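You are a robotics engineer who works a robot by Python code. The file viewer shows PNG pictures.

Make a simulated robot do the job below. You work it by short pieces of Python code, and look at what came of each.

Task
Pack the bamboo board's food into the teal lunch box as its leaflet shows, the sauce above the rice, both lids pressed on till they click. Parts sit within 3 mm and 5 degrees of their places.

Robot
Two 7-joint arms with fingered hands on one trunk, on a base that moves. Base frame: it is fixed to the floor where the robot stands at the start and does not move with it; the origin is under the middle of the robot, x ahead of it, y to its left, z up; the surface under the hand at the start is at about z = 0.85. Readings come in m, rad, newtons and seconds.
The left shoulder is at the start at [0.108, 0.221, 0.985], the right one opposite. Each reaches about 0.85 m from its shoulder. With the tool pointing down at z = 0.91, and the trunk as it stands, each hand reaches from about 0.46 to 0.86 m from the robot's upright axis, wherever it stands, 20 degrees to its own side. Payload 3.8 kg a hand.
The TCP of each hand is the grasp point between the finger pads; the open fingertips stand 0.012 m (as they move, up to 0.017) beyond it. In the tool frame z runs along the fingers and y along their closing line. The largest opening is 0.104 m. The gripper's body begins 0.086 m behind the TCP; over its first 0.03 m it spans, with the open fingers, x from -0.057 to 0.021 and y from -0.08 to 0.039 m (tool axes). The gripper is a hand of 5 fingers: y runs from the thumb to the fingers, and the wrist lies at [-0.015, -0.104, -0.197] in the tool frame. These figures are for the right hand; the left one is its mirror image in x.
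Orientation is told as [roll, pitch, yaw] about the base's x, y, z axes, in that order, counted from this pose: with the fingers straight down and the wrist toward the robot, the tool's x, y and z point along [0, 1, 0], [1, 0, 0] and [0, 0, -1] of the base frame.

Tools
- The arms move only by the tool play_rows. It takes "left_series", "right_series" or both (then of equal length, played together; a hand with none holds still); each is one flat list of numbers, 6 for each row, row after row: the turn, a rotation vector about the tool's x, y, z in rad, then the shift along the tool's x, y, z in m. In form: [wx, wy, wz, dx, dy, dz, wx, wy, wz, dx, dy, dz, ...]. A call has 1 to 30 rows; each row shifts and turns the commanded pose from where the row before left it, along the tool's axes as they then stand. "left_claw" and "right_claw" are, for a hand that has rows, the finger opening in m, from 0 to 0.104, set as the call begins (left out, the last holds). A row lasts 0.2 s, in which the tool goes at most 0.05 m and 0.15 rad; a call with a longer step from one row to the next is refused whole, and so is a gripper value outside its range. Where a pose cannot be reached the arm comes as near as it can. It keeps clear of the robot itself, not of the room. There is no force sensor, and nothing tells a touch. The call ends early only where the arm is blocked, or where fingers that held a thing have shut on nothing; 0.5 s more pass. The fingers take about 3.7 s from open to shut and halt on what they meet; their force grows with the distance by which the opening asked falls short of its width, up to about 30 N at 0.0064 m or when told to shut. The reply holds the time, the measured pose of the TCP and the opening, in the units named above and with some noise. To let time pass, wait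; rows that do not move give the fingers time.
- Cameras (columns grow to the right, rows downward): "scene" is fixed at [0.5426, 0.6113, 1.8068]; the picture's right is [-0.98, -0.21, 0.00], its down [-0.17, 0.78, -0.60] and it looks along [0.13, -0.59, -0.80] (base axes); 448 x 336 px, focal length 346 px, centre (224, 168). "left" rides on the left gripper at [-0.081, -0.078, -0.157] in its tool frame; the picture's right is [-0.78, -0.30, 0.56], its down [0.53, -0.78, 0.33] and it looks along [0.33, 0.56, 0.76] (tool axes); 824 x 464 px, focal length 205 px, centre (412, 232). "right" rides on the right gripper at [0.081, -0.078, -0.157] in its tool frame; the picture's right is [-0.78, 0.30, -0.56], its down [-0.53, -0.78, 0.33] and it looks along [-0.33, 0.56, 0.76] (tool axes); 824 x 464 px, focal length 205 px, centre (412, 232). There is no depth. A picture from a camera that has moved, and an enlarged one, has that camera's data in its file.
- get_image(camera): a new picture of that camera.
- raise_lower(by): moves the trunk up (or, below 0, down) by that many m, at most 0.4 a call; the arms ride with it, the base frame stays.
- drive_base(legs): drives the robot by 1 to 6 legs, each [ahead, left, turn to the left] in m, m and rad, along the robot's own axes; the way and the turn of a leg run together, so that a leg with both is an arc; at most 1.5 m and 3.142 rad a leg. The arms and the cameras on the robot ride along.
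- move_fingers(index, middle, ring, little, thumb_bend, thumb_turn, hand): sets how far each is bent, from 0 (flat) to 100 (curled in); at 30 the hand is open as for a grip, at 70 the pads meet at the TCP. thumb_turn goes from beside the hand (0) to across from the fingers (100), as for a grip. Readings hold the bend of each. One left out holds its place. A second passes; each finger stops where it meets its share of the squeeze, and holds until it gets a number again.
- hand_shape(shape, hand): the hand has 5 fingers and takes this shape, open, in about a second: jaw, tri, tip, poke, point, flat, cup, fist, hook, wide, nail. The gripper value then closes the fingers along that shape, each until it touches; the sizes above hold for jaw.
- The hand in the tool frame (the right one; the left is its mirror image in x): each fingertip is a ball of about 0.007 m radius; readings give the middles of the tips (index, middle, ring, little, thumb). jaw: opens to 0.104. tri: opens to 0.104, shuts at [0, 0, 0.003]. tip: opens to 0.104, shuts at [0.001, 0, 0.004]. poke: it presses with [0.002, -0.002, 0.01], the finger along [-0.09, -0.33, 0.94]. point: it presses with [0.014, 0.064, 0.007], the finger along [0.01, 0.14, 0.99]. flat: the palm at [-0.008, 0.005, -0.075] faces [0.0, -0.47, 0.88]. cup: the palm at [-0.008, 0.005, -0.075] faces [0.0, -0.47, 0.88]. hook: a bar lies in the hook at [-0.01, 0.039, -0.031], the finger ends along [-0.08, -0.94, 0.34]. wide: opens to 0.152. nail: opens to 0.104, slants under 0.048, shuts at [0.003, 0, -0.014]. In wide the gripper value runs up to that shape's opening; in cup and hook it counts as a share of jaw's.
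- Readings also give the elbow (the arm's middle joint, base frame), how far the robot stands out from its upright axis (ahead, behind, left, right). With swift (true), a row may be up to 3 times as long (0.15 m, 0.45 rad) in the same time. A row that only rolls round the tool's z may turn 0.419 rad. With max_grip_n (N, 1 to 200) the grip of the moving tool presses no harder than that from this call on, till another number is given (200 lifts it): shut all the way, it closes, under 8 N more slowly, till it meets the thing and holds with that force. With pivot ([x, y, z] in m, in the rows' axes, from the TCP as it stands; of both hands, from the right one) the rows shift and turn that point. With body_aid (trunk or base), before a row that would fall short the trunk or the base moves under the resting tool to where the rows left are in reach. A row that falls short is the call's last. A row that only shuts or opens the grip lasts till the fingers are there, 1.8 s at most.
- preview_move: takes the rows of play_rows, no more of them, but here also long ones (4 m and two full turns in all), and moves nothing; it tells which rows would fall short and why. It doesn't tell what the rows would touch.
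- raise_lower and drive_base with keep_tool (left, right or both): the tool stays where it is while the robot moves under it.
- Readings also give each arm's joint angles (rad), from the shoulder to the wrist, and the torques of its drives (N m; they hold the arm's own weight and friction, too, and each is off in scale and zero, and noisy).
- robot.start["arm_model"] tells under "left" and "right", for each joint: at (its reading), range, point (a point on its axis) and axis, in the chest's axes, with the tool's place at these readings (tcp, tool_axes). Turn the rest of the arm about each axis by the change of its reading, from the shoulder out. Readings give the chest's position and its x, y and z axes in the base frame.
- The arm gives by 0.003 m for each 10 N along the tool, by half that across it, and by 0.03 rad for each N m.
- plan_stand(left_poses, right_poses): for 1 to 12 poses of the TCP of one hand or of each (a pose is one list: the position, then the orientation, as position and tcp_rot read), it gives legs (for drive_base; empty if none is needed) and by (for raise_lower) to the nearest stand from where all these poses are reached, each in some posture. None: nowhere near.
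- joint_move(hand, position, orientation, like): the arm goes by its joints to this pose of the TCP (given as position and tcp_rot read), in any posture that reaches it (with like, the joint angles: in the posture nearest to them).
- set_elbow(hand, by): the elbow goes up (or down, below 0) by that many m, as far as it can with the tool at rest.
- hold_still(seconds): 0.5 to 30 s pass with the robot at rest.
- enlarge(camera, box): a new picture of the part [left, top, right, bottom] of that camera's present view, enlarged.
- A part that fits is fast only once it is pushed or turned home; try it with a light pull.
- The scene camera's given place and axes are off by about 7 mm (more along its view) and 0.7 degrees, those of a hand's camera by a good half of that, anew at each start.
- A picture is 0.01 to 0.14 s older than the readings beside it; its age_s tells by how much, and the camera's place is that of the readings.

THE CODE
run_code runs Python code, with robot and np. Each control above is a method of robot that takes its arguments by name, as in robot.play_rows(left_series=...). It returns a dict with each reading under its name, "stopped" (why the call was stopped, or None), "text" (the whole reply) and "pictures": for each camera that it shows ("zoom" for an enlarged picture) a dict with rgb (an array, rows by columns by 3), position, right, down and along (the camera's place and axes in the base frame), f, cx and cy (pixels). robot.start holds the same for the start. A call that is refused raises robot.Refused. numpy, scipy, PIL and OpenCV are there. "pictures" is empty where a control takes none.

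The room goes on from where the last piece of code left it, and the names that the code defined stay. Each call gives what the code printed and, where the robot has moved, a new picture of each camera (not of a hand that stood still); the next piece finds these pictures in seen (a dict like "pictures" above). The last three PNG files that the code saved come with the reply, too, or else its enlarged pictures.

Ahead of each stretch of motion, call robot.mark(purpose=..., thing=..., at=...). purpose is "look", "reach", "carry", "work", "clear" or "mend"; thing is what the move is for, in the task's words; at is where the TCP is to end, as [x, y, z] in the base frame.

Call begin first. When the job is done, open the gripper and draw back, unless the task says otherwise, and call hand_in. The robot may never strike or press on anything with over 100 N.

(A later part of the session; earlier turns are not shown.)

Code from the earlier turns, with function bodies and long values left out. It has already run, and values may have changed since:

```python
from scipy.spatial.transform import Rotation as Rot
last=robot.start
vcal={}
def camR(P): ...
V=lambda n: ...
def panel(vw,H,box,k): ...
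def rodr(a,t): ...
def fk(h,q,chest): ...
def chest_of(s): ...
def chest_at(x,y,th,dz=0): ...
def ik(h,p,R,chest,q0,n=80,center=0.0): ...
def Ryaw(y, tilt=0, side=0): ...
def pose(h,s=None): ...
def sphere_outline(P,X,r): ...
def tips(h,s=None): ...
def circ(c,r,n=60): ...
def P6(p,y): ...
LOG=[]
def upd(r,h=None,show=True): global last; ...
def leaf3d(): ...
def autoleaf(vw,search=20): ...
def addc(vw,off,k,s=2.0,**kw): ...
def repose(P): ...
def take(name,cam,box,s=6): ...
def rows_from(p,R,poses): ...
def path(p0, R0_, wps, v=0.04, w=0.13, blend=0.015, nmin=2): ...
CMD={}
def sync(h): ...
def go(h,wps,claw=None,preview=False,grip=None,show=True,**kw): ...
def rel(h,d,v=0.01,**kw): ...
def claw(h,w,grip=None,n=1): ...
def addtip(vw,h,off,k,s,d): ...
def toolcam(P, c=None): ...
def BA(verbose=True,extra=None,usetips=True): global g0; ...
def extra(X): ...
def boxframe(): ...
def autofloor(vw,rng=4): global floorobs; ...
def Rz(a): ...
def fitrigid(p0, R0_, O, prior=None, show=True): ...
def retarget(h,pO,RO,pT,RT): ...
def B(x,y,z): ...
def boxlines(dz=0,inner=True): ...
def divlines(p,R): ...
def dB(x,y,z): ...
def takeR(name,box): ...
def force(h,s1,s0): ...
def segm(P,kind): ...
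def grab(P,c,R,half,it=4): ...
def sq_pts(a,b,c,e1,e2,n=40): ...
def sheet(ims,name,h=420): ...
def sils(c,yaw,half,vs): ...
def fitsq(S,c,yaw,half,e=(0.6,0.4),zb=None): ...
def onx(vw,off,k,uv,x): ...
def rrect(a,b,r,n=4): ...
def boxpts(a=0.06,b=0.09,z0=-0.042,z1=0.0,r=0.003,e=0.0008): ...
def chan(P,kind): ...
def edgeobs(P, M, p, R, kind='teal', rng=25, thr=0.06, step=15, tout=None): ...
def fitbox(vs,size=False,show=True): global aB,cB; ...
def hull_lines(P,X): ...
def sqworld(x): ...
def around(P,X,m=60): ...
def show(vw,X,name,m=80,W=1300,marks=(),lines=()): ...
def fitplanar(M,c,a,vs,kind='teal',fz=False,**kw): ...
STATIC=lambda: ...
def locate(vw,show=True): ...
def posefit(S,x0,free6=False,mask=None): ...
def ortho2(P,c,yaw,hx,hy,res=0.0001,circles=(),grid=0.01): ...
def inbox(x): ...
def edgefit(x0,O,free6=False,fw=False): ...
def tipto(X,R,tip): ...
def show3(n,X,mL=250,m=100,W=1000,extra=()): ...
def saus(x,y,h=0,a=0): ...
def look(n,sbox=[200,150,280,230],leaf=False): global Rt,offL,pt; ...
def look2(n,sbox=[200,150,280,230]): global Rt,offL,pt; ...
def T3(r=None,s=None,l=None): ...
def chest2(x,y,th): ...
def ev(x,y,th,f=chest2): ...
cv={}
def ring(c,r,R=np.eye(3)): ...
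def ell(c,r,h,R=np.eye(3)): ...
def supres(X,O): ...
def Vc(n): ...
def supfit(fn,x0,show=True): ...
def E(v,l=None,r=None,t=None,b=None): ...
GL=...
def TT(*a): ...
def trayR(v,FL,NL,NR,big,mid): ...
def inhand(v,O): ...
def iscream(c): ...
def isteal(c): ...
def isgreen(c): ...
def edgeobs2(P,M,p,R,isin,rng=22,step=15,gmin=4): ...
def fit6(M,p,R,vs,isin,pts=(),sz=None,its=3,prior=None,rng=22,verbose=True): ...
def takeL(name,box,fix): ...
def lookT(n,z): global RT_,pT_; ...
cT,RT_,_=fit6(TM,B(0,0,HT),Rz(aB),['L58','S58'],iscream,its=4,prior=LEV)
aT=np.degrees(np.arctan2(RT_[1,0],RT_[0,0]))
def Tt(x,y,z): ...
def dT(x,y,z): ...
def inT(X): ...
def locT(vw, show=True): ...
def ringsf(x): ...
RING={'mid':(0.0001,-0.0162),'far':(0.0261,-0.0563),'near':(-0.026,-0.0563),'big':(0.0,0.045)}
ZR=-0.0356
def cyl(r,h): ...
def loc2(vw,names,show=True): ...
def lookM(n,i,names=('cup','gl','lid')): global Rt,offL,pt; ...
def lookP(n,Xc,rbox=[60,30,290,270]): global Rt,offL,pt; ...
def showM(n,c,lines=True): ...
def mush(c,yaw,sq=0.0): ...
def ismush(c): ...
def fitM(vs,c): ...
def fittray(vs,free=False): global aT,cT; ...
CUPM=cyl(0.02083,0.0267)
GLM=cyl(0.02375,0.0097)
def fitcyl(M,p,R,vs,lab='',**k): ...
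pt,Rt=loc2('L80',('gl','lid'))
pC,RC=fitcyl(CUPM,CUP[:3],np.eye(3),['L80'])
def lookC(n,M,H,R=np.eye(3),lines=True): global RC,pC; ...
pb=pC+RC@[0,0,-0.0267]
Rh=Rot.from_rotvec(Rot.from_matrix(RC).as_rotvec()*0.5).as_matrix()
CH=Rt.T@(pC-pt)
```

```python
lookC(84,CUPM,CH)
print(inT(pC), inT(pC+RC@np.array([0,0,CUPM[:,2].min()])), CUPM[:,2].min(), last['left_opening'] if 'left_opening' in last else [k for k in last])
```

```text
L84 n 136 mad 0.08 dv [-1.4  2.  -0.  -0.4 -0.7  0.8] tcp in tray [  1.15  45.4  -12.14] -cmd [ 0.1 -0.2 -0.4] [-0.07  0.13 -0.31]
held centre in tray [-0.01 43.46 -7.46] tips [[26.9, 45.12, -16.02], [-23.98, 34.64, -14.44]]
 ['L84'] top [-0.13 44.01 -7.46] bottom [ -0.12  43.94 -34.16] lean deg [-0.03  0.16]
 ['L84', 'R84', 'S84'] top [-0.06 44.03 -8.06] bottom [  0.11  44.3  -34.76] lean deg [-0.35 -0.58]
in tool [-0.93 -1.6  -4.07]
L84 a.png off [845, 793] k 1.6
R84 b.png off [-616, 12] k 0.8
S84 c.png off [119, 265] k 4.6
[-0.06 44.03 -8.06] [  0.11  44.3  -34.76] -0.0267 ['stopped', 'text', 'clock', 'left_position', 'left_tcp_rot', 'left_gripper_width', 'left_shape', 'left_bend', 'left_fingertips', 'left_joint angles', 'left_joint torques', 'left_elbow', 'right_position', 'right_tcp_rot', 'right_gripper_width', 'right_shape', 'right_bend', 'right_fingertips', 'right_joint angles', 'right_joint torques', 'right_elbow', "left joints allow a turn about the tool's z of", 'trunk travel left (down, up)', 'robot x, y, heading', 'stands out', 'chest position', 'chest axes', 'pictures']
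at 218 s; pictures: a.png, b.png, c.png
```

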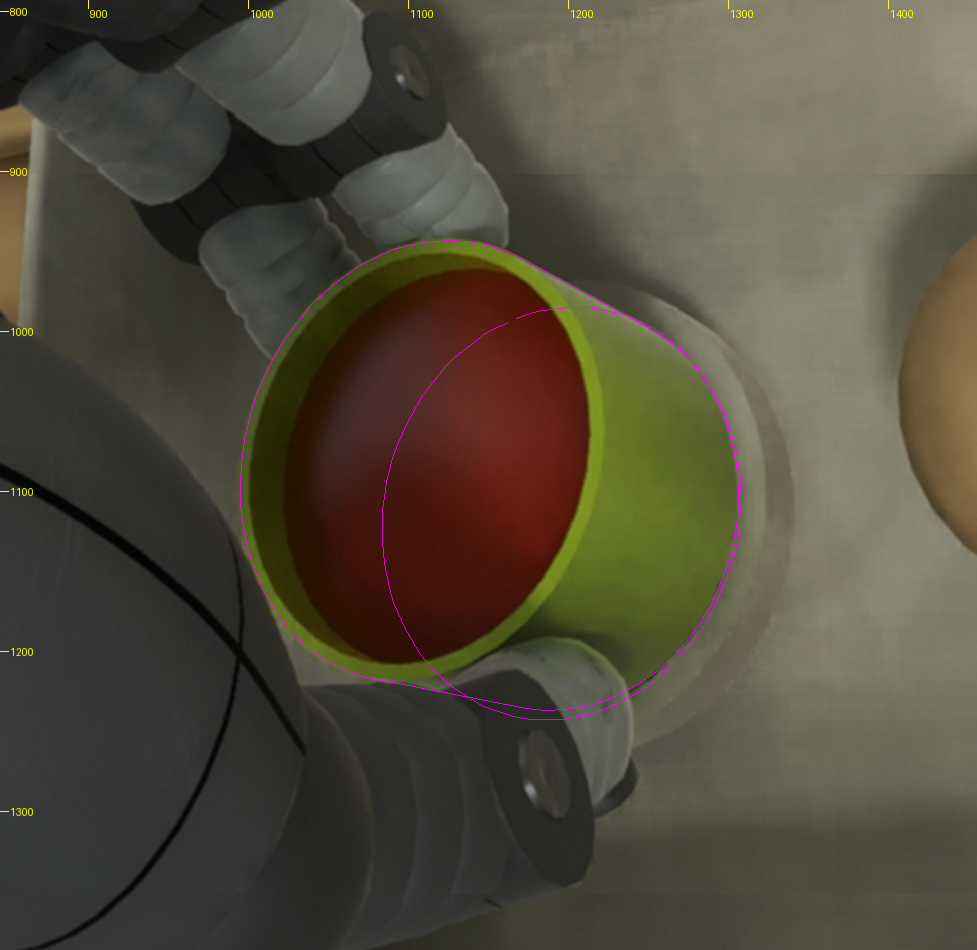

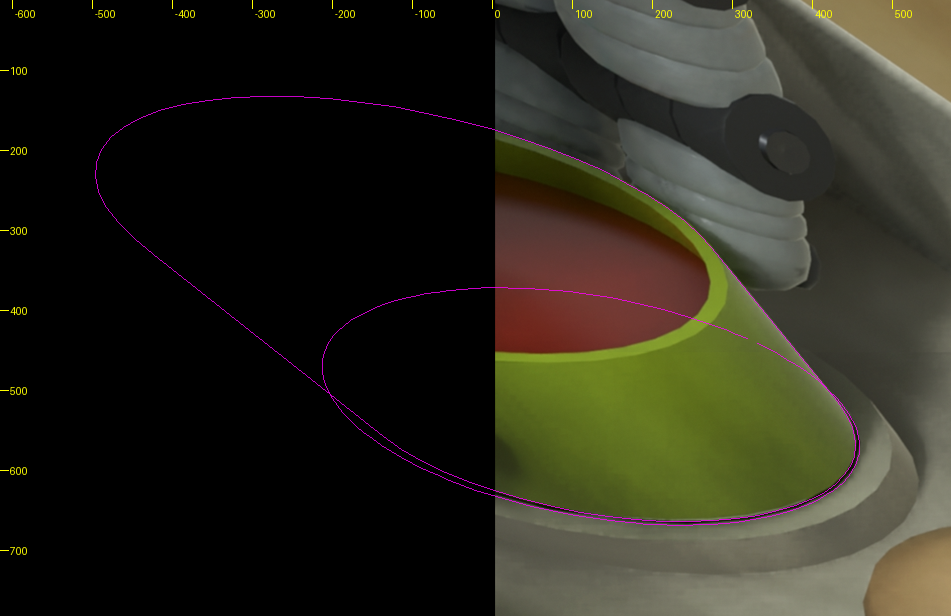

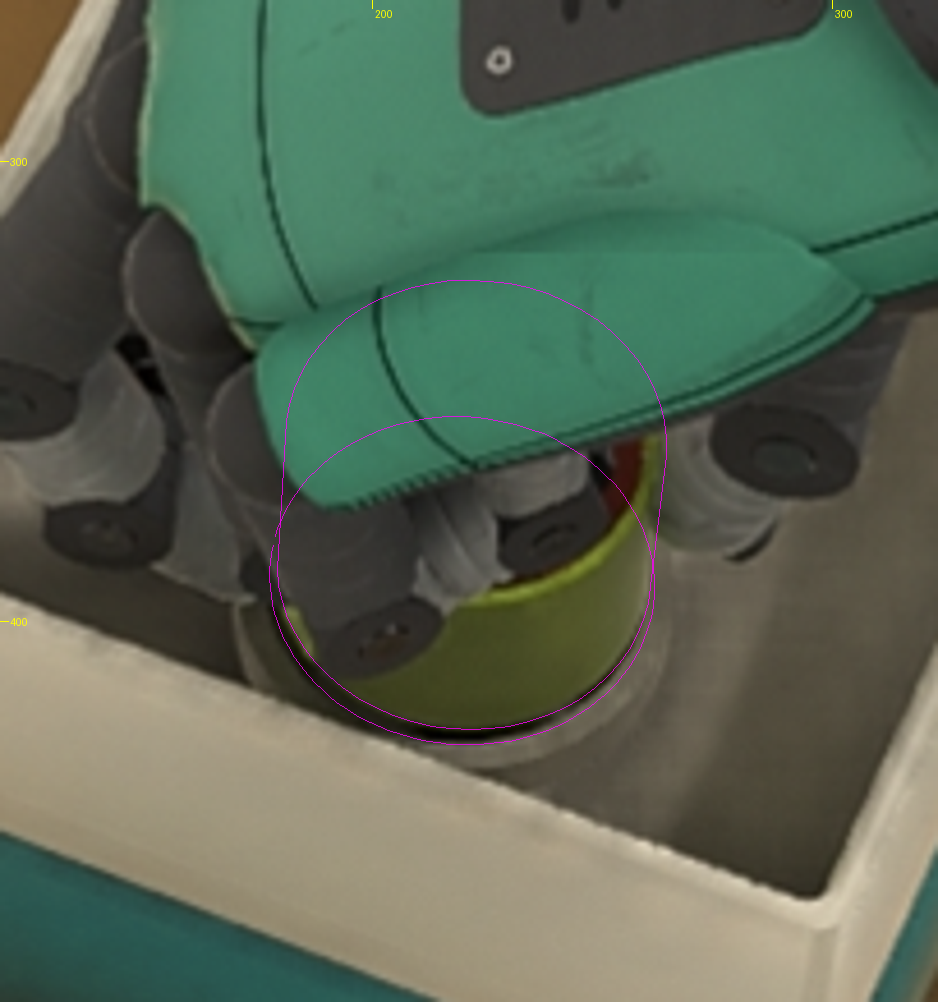

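```python
p0,R0=CMD['left']
p1=p0+dT(0,0.0006,-0.0002);p2=p1+dT(0,0,-0.0066)
robot.mark(purpose='carry',thing='sauce cup',at=p2.tolist())
go('left',[(p1,R0,0.003),(p2,R0,0.008)],blend=0)
print(force('left',LOG[-1],LOG[-2]))
lookC(85,CUPM,CH)
```

```text
left [0.6074 0.0435 0.9239] [-0.63 -0.17  7.68] w 0.0349 bend [57.0, 57.0, 100.0, 100.0, 55.0, 100.0] t 218.4
  rows 2 err mm [0.2 0.5 0.3] deg [ 0.03 -0.   -0.33] tq [10.43, -1.59, 7.57, -0.3, -0.58, -0.03, -0.06]
[0.6482 0.0369 0.2504]
L85 n 135 mad 0.09 dv [-1.9  1.6 -0.4  0.3 -0.5  0.4] tcp in tray [  1.4   46.23 -18.89] -cmd [ 0.4 -0.1 -0.3] [-0.07  0.15 -0.28]
held centre in tray [  0.24  44.29 -14.21] tips [[27.14, 45.96, -22.78], [-23.73, 35.46, -21.17]]
 ['L85'] top [ -0.02  44.75 -16.44] bottom [  2.26  49.29 -42.65] lean deg [-4.9  -9.74]
 ['L85', 'R85', 'S85'] top [  2.61  49.84 -14.74] bottom [ -2.86  45.81 -40.56] lean deg [11.75  8.64]
in tool [ 2.93  2.37 -4.19]
L85 a.png off [832, 792] k 1.6
R85 b.png off [-593, 69] k 0.9
S85 c.png off [112, 278] k 4.6
at 218 s; pictures: scene, left, a.png, b.png, c.png
```

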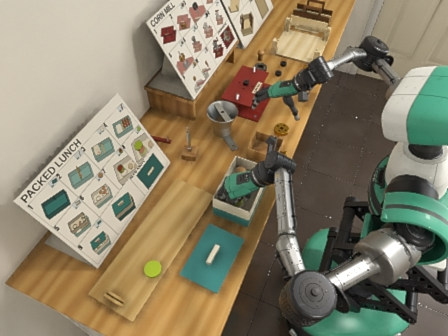

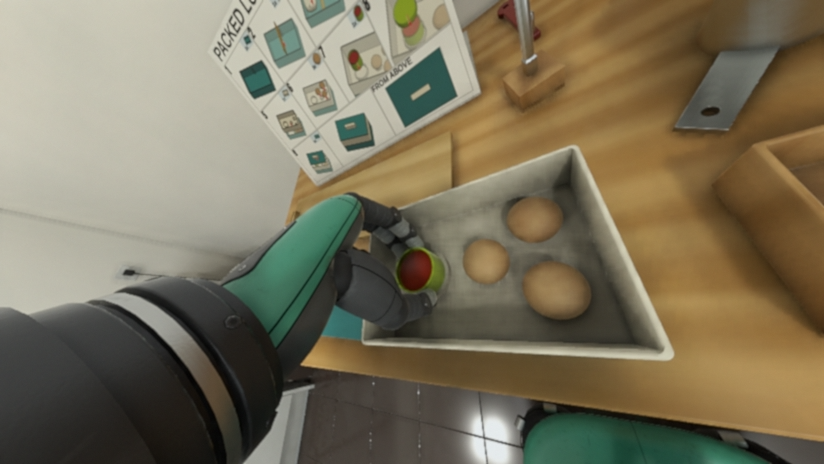

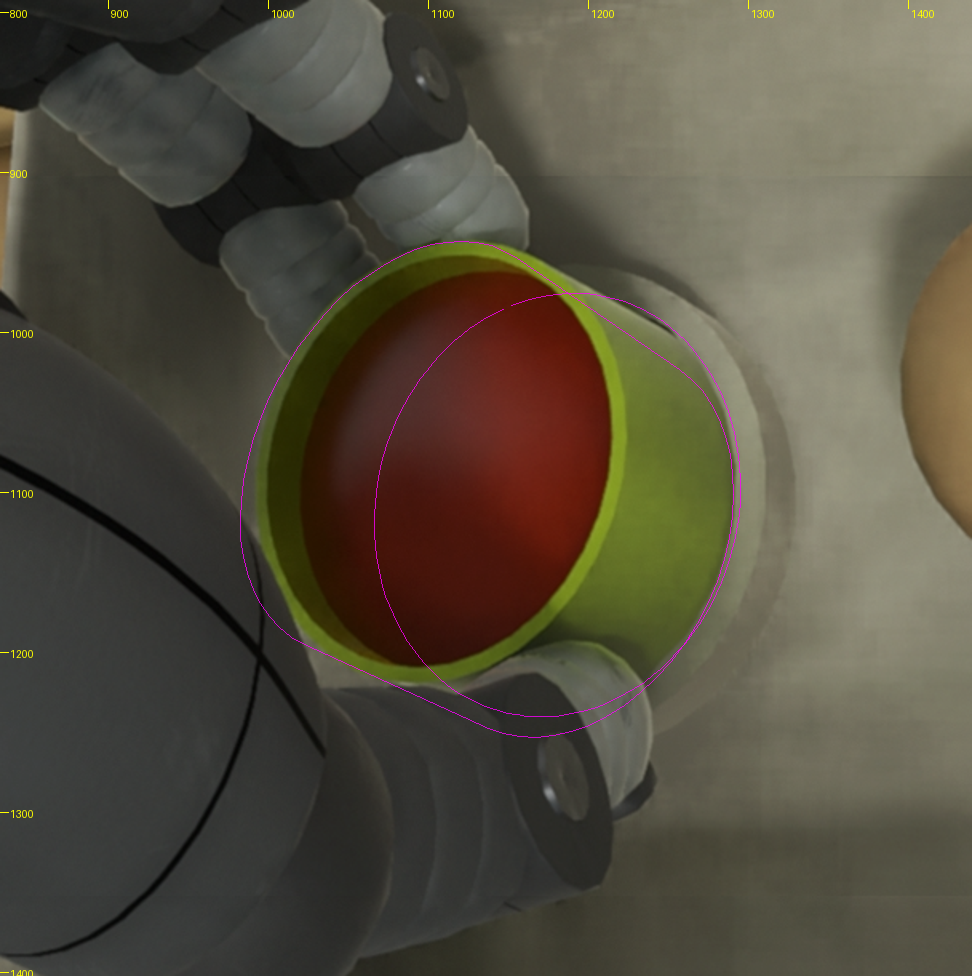

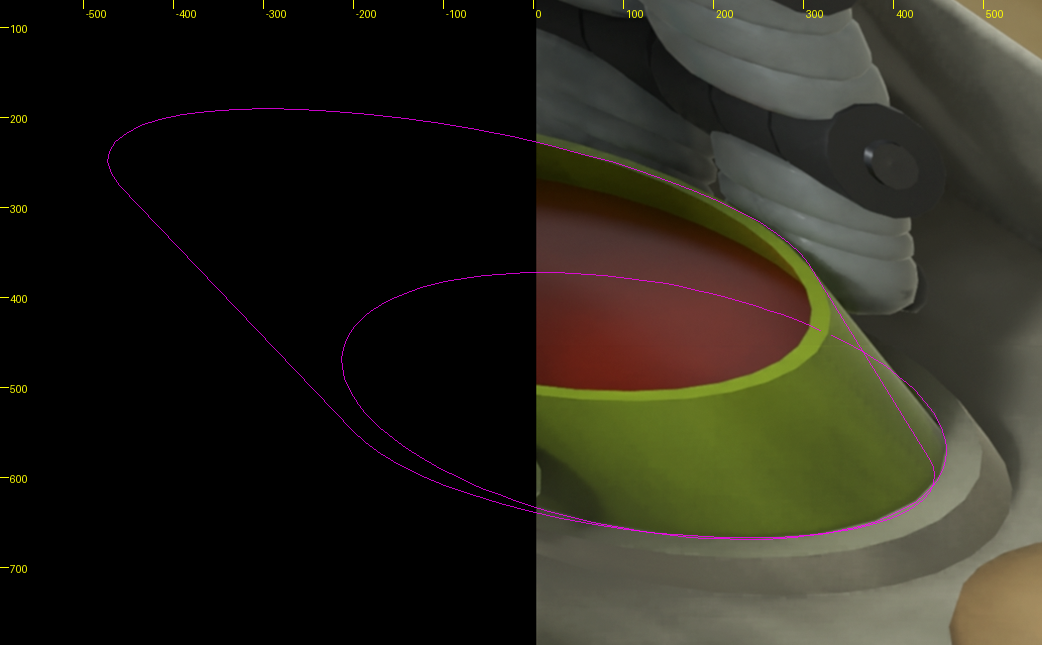

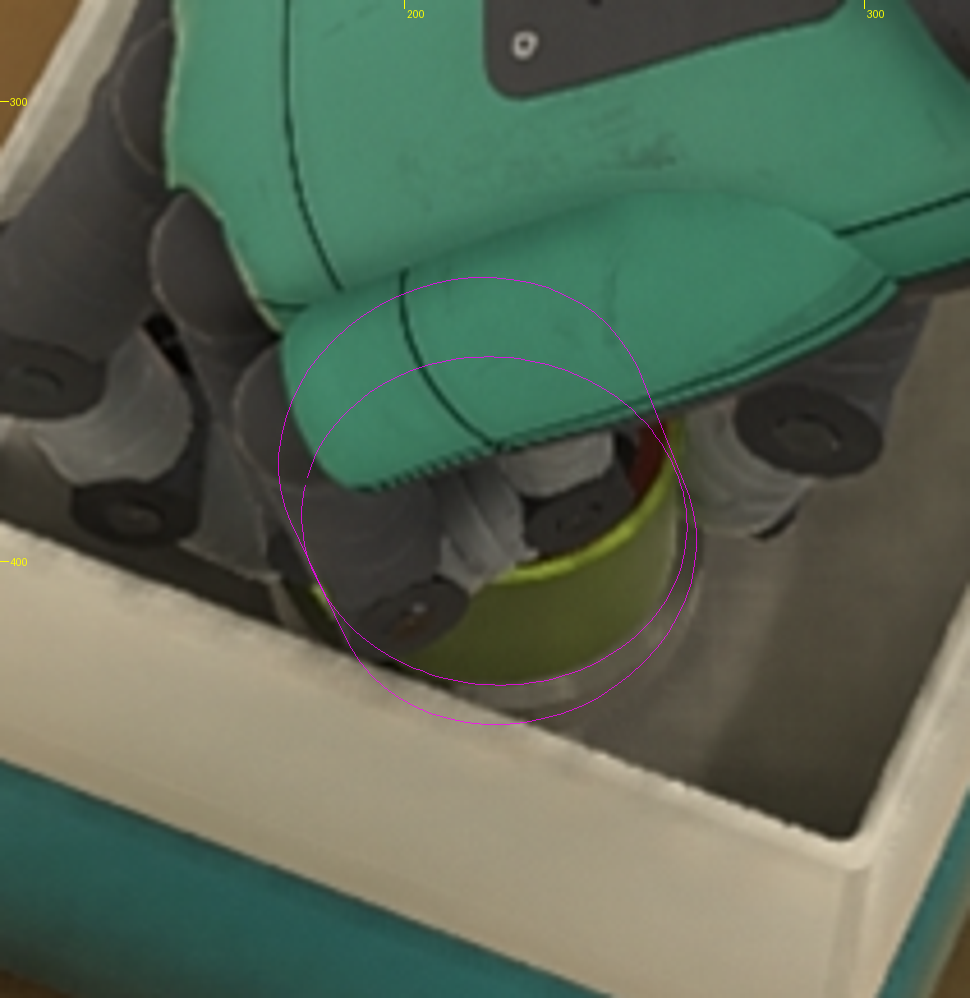

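```python
rel('left',[0,0,-0.0007])
robot.mark(purpose='clear',thing='sauce cup',at=(CMD['left'][0]+np.array([0,0,0.05])).tolist())
claw('left',0.047,grip=20)
lookP(86,CH,rbox=[0,0,290,270])
XC=cyl(0.02083,0.0202) if False else None
top=Tt(*RING['big'],-0.0154)
for v,nm,m in zip(['L86','R86','S86'],['a.png','b.png','c.png'],[150,120,60]):
    cv[v]=show(v,CUPM+top,nm,m=m,W=1000,lines=[ring(top,0.02083),ring(Tt(*RING['big'],ZR),0.0215)])
```

```text
left [0.6074 0.0434 0.9239] [-0.63 -0.17  7.68] w 0.0353 bend [57.0, 57.0, 100.0, 100.0, 55.0, 100.0] t 218.9
  rows 2 err mm [0.2 0.4 1. ] deg [ 0.03 -0.   -0.33] tq [10.52, -1.66, 7.52, -0.13, -0.56, 0.03, -0.07]
left [0.6074 0.0434 0.9236] [-0.63 -0.17  7.68] w 0.0468 bend [52.0, 52.0, 96.0, 97.0, 52.0, 100.0] t 220.4
  tips [[-0.009, 0.0305, 0.0044], [0.0081, 0.0315, 0.0036], [0.0246, -0.007, -0.0557], [0.0366, -0.007, -0.0626], [-0.0001, -0.0316, 0.0034]]
L86 n 134 mad 0.1 dv [-1.8  1.5 -0.2  0.3 -0.5  0.4] tcp in tray [  1.46  46.15 -19.13] -cmd [ 0.4 -0.1  0.1] [-0.06  0.16 -0.3 ]
held centre in tray [  0.29  44.21 -14.45] tips [[33.21, 48.06, -23.42], [-28.2, 35.23, -22.53]]
L86 a.png off [846, 795] k 1.6
R86 b.png off [-537, 81] k 0.9
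S86 c.png off [118, 275] k 4.6
at 220 s; pictures: scene, left, a.png, b.png, c.png
```

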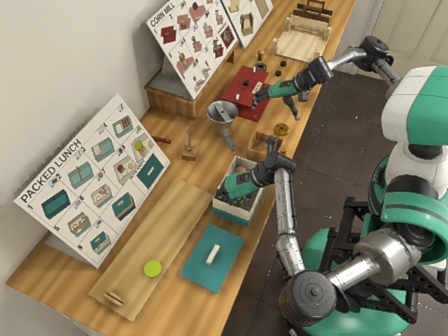

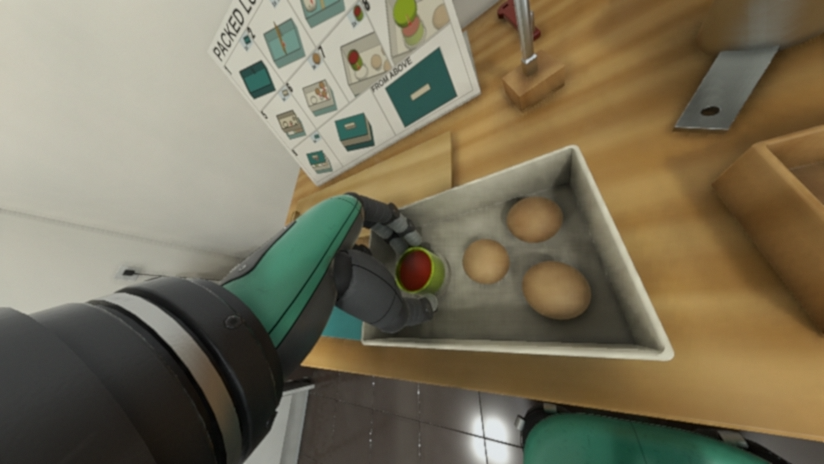

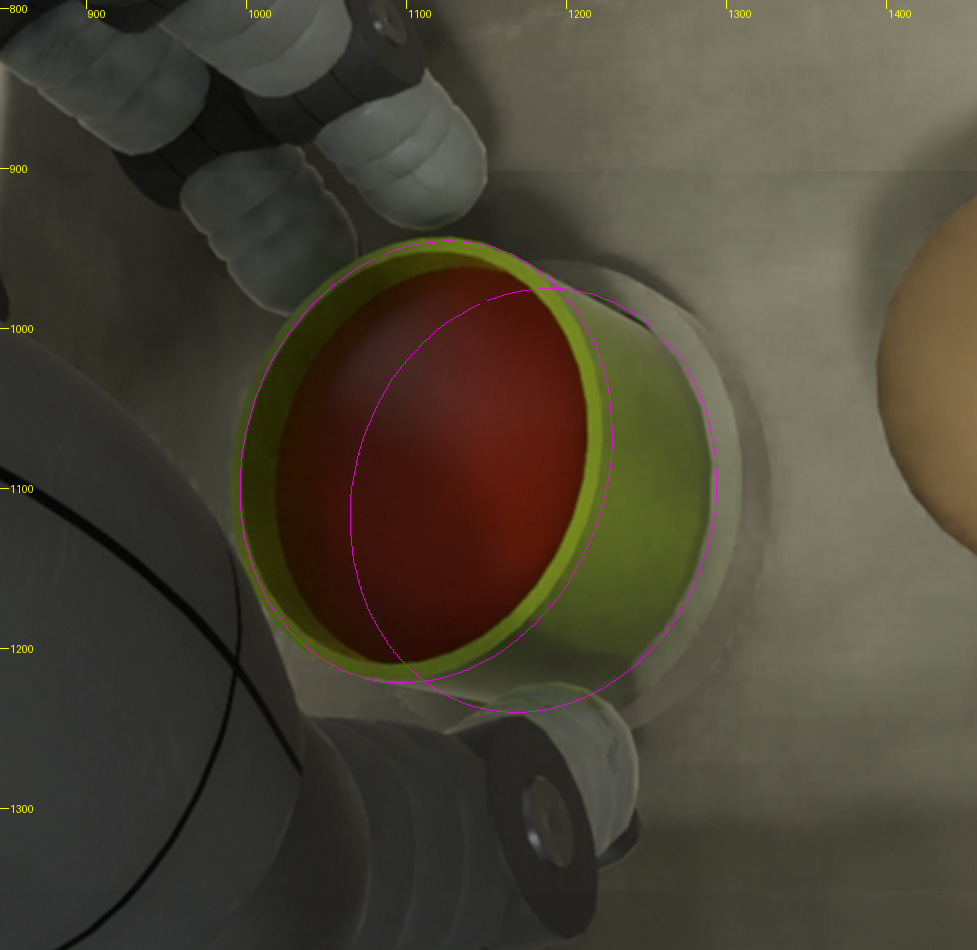

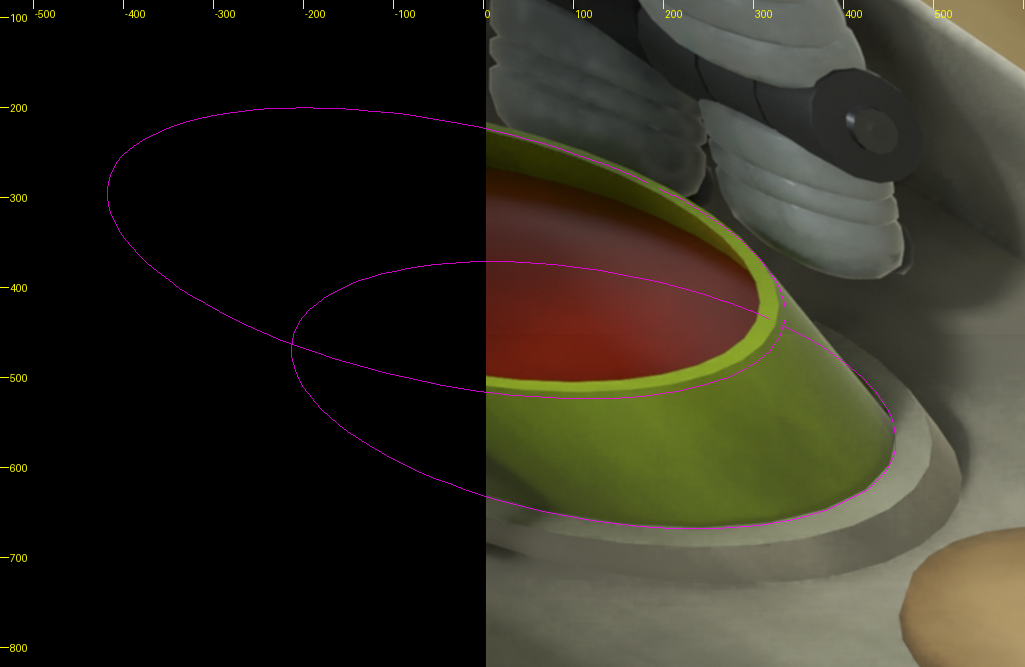

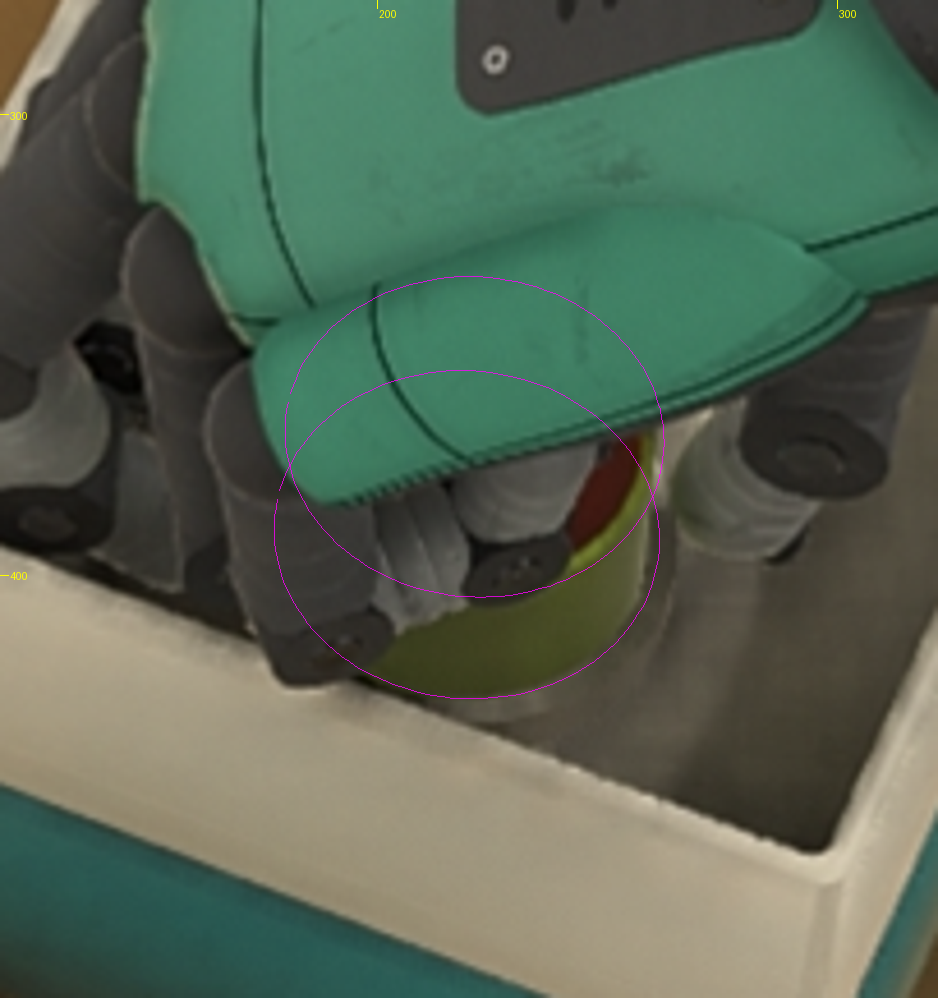

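```python
p0,R0=CMD['left']
Rg=Ryaw(8)
pg=np.array([GL[0],GL[1],0.8608+0.0118])-Rg@np.array([-0.0004,0.0,0])-np.array([0.002,0.0007,0])
robot.mark(purpose='reach',thing='green lid of the sauce cup',at=pg.tolist())
wps=[(p0+[0,0,0.055],R0,0.02),(np.array([pg[0]-0.03,pg[1]-0.04,0.965]),Rg,0.045),(pg+[0,0,0.05],Rg,0.03),(pg+[0,0,0.022],Rg,0.02)]
go('left',wps,preview=True,blend=0.02)
go('left',wps,blend=0.02)
take('L87','left',[280,120,760,464]);take('S87','scene',[110,225,200,315]);takeR('R87',[0,0,290,270]);take('SB87','scene',[200,135,280,230])
pt,Rt=loc2('L87',('gl','lid'))
print('lid in tool',((GL[:3]-pt)@Rt*1000).round(2))
cv['L87']=show('L87',GLM+GL[:3],'a.png',m=250,W=1000,lines=[hull_lines(V('L87'),GLM+GL[:3])])
cv['S87']=show('S87',GLM+GL[:3],'b.png',m=120,W=800,lines=[hull_lines(V('S87'),GLM+GL[:3])])
cv['SB87']=show('SB87',CUPM+top,'c.png',m=120,W=1000,lines=[ring(top,0.02083)])
```

```text
14 rows; every row is in reach
left fingertips at the last pose, as now bent (base frame): [[0.83, 0.284, 0.89], [0.827, 0.301, 0.89], [0.787, 0.312, 0.951], [0.786, 0.324, 0.957], [0.766, 0.284, 0.891]]
left [0.7972 0.2892 0.8954] [-0.06  0.06  8.08] w 0.0471 bend [52.0, 52.0, 95.0, 96.0, 52.0, 100.0] t 223.7
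  rows 14 err mm [-0.2  1.   0.8] deg [-0.06  0.05  0.08] tq [12.33, -0.02, 8.6, 0.7, -0.33, 0.55, -0.03]
L87 n [24, 41] rms 0.25 dv [ 0.3 -0.1 -0.  -0.  -0.8  1. ] tcp [0.7983 0.2894 0.8946] -cmd [ 0.9  1.2 -0. ] [-0.11  0.    0.04]
lid in tool [-0.98  1.02 25.33]
L87 a.png off [531, 530] k 1.3
S87 b.png off [84, 92] k 2.3
SB87 c.png off [58, 215] k 3.0
at 224 s; pictures: scene, left, a.png, b.png, c.png
```

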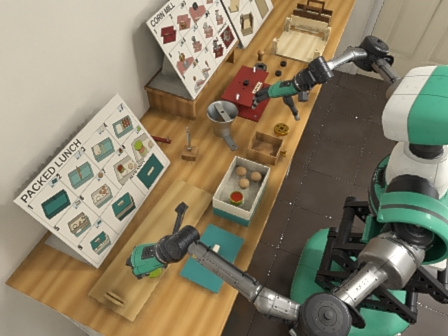

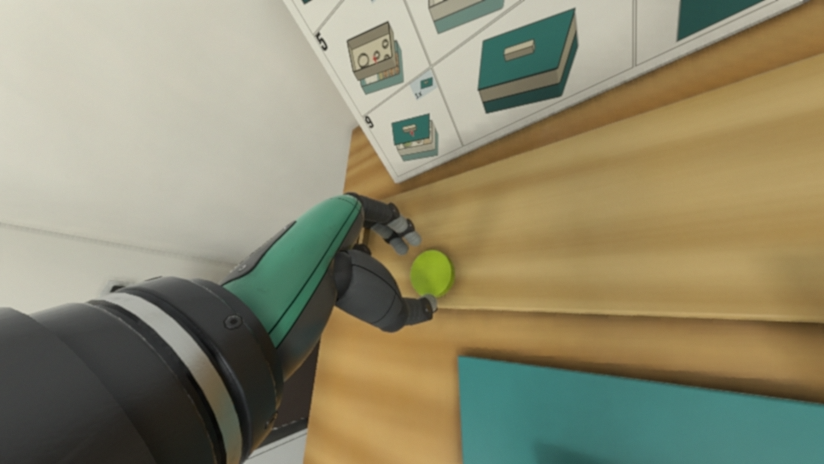

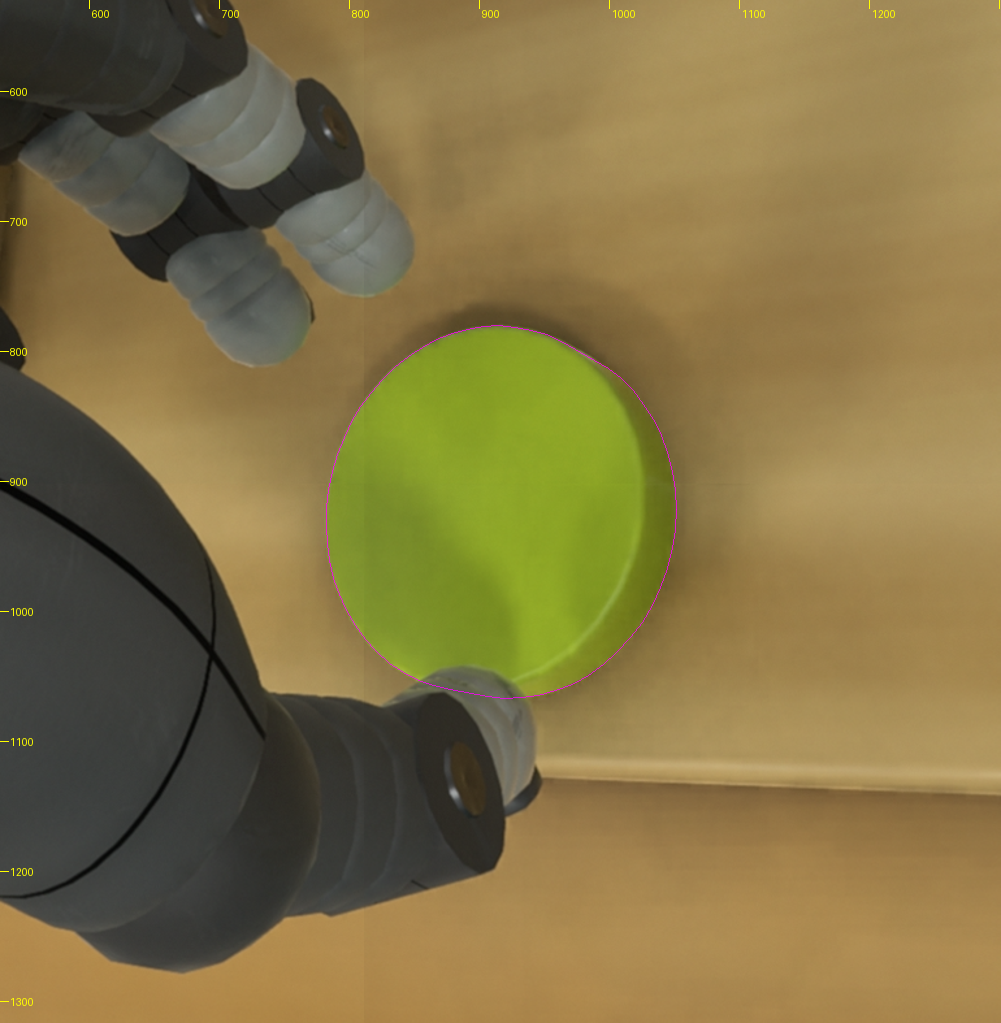

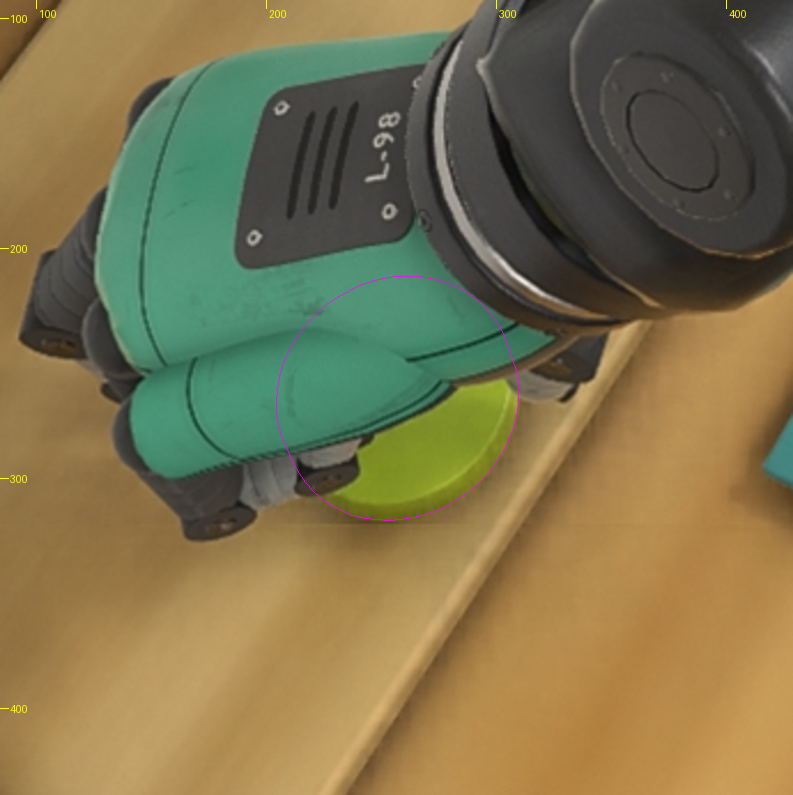

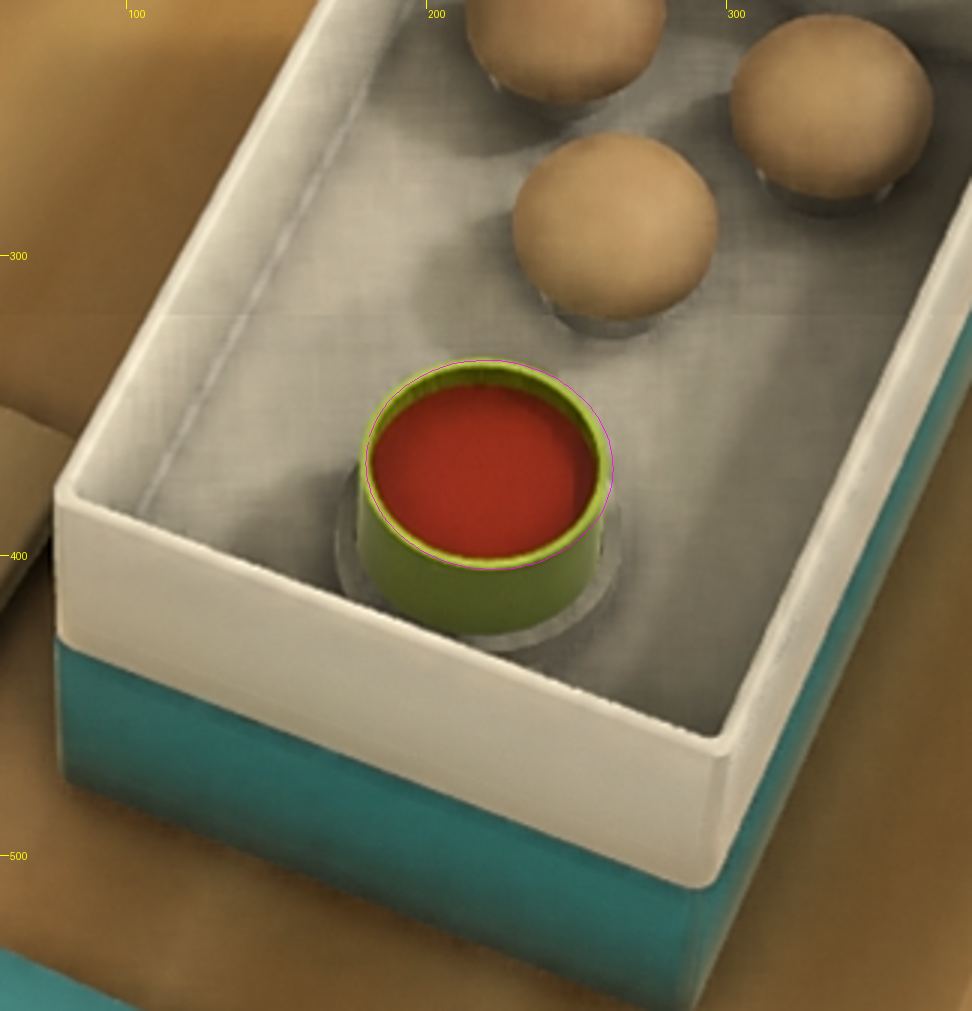

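```python
p0,R0=CMD['left']
d=Rt@np.array([-0.0006,0.0006,0])
go('left',[(p0+d+[0,0,-0.010],R0,0.006),(p0+d+[0,0,-0.0230],R0,0.006)],claw=0.056,grip=20,blend=0.004)
print(force('left',LOG[-1],LOG[-2]),last['left_fingertips'])
take('L88','left',[280,120,760,464]);take('S88','scene',[110,225,200,315])
pt,Rt=loc2('L88',('gl','lid'))
print('lid in tool',((GL[:3]-pt)@Rt*1000).round(2))
cv['L88']=show('L88',GLM+GL[:3],'a.png',m=250,W=1000,lines=[hull_lines(V('L88'),GLM+GL[:3])])
cv['S88']=show('S88',GLM+GL[:3],'b.png',m=120,W=800,lines=[hull_lines(V('S88'),GLM+GL[:3])])
```

```text
left [0.7991 0.2903 0.8721] [-0.06  0.06  8.08] w 0.0539 bend [49.0, 49.0, 95.0, 96.0, 50.0, 100.0] t 225.2
  rows 5 err mm [1.  2.6 0.5] deg [-0.06  0.05  0.08] tq [12.48, -0.1, 8.5, 0.86, -0.31, 0.56, -0.04]
[0.0804 0.1738 0.0192] [[-0.0086, 0.0345, 0.004], [0.0074, 0.034, 0.004], [0.0252, -0.0066, -0.0566], [0.0364, -0.0077, -0.0622], [0.0, -0.0358, 0.0026]]
L88 n [27, 25] rms 0.27 dv [ 0.2  0.1 -0.3  0.9 -1.   0.2] tcp [0.7998 0.2887 0.8717] -cmd [1.7 1.  0.1] [-0.11  0.04  0.08]
lid in tool [-0.12 -0.35  2.39]
L88 a.png off [451, 502] k 1.2
S88 b.png off [84, 92] k 2.3
at 225 s; pictures: scene, left, a.png, b.png
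```

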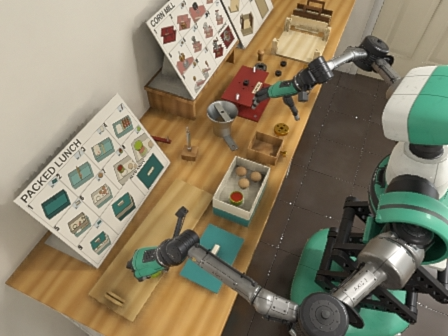

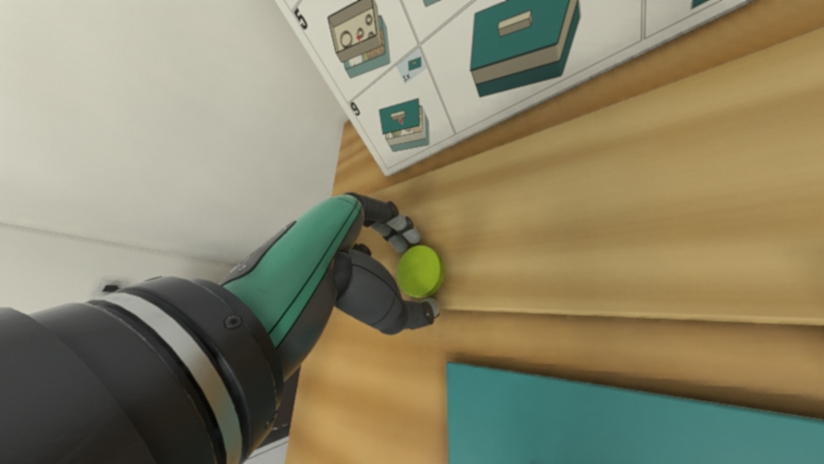

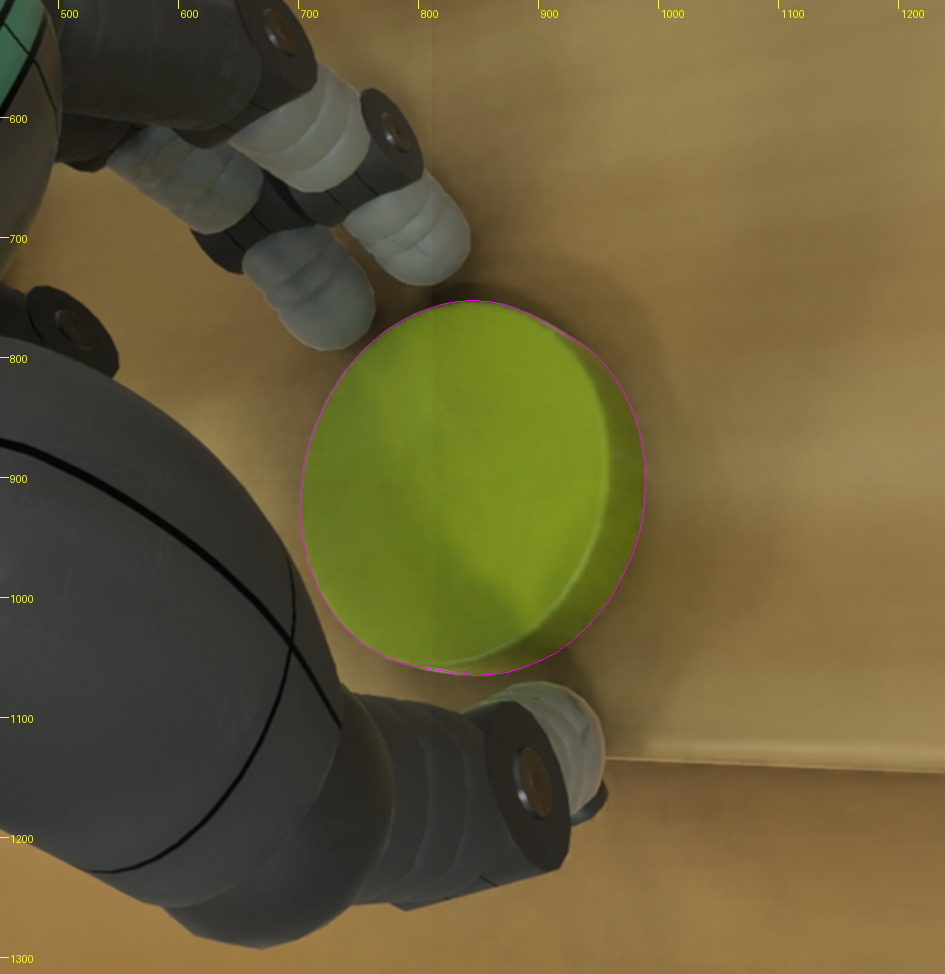

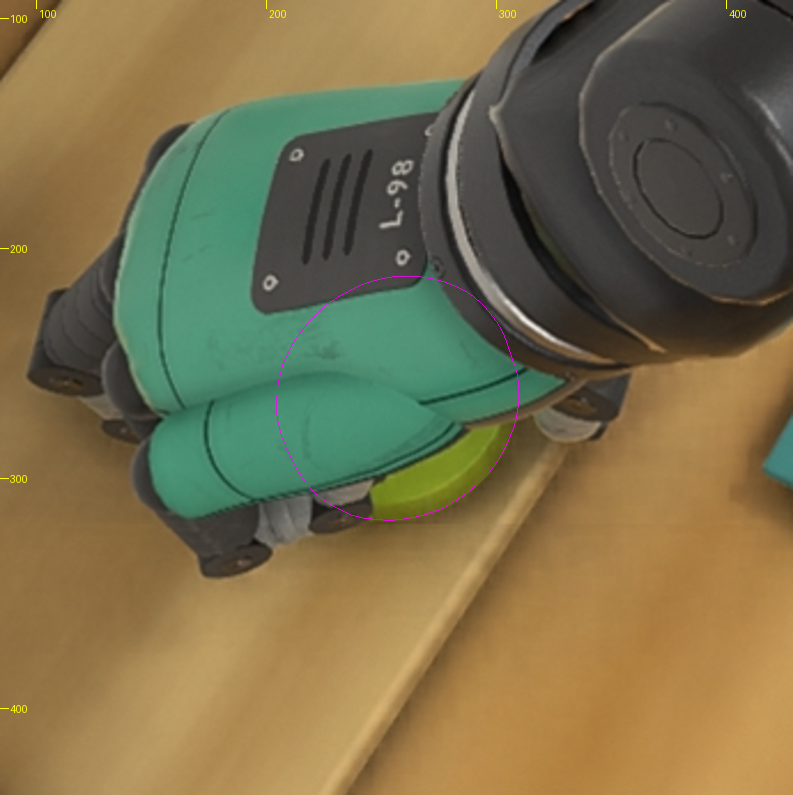

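```python
a={'left_series':[0,0,0,0,0,0.0008]+[0]*6*7,'left_claw':0.0,'max_grip_n':7}
upd(robot.play_rows(**a),'left');CMD['left']=(CMD['left'][0]+CMD['left'][1]@np.array([0,0,0.0008]),CMD['left'][1])
print(force('left',LOG[-1],LOG[-2]),last['left_fingertips']);print(last['text'][:400])
take('L89','left',[280,120,760,464]);take('S89','scene',[110,225,200,315])
vcal['L89']=vcal['L88'].copy()
pt,Rt=loc2('L89',('lid',))
pG,RG=fitcyl(GLM,GL[:3].copy(),np.eye(3),['L89'])
print('lid in tool',((pG-pt)@Rt*1000).round(2),(pG-GL[:3])*1000)
cv['L89']=show('L89',GLM+GL[:3],'a.png',m=250,W=1000,lines=[hull_lines(V('L89'),GLM@RG.T+pG)])
cv['S89']=show('S89',GLM+GL[:3],'b.png',m=120,W=800,lines=[hull_lines(V('S89'),GLM+GL[:3])])
```

```text
left [0.7986 0.29   0.8716] [-0.06  0.06  8.08] w 0.0413 bend [55.0, 54.0, 100.0, 100.0, 54.0, 100.0] t 227.8
[ 0.497  -0.0692  2.1469] [[-0.0096, 0.0272, 0.0049], [0.0085, 0.0278, 0.0035], [0.0254, -0.0057, -0.0652], [0.0367, -0.0044, -0.0705], [0.001, -0.0283, 0.0038]]
clock: 227.8
left_position: [0.7986, 0.29, 0.8716]
left_tcp_rot: [-0.001, 0.001, 0.141]
left_gripper_width: 0.0413
left_shape: tri
left_bend: [55.0, 54.0, 100.0, 100.0, 54.0, 100.0]
left_fingertips: [[-0.0096, 0.0272, 0.0049], [0.0085, 0.0278, 0.0035], [0.0254, -0.0057, -0.0652], [0.0367, -0.0044, -0.0705], [0.001, -0.0283, 0.0038]]
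left_joint angles: [1.73, 1.194, -1.541, 1.396, 1.171, -1.012, 0.
L89 n [28] rms 0.26 dv [ 0.2  0.2 -0.2  1.  -0.8  0.3] tcp [0.7992 0.2884 0.871 ] -cmd [1.1 0.7 0.2] [-0.12  0.06  0.07]
 ['L89'] top [135.93 326.95 -73.39] bottom [135.7  326.98 -83.09] lean deg [ 1.35 -0.17]
lid in tool [ 0.38 -0.5   2.21] [-0.8286  0.2061 -0.494 ]
L89 a.png off [447, 498] k 1.2
S89 b.png off [84, 92] k 2.3
at 228 s; pictures: scene, left, a.png, b.png
```

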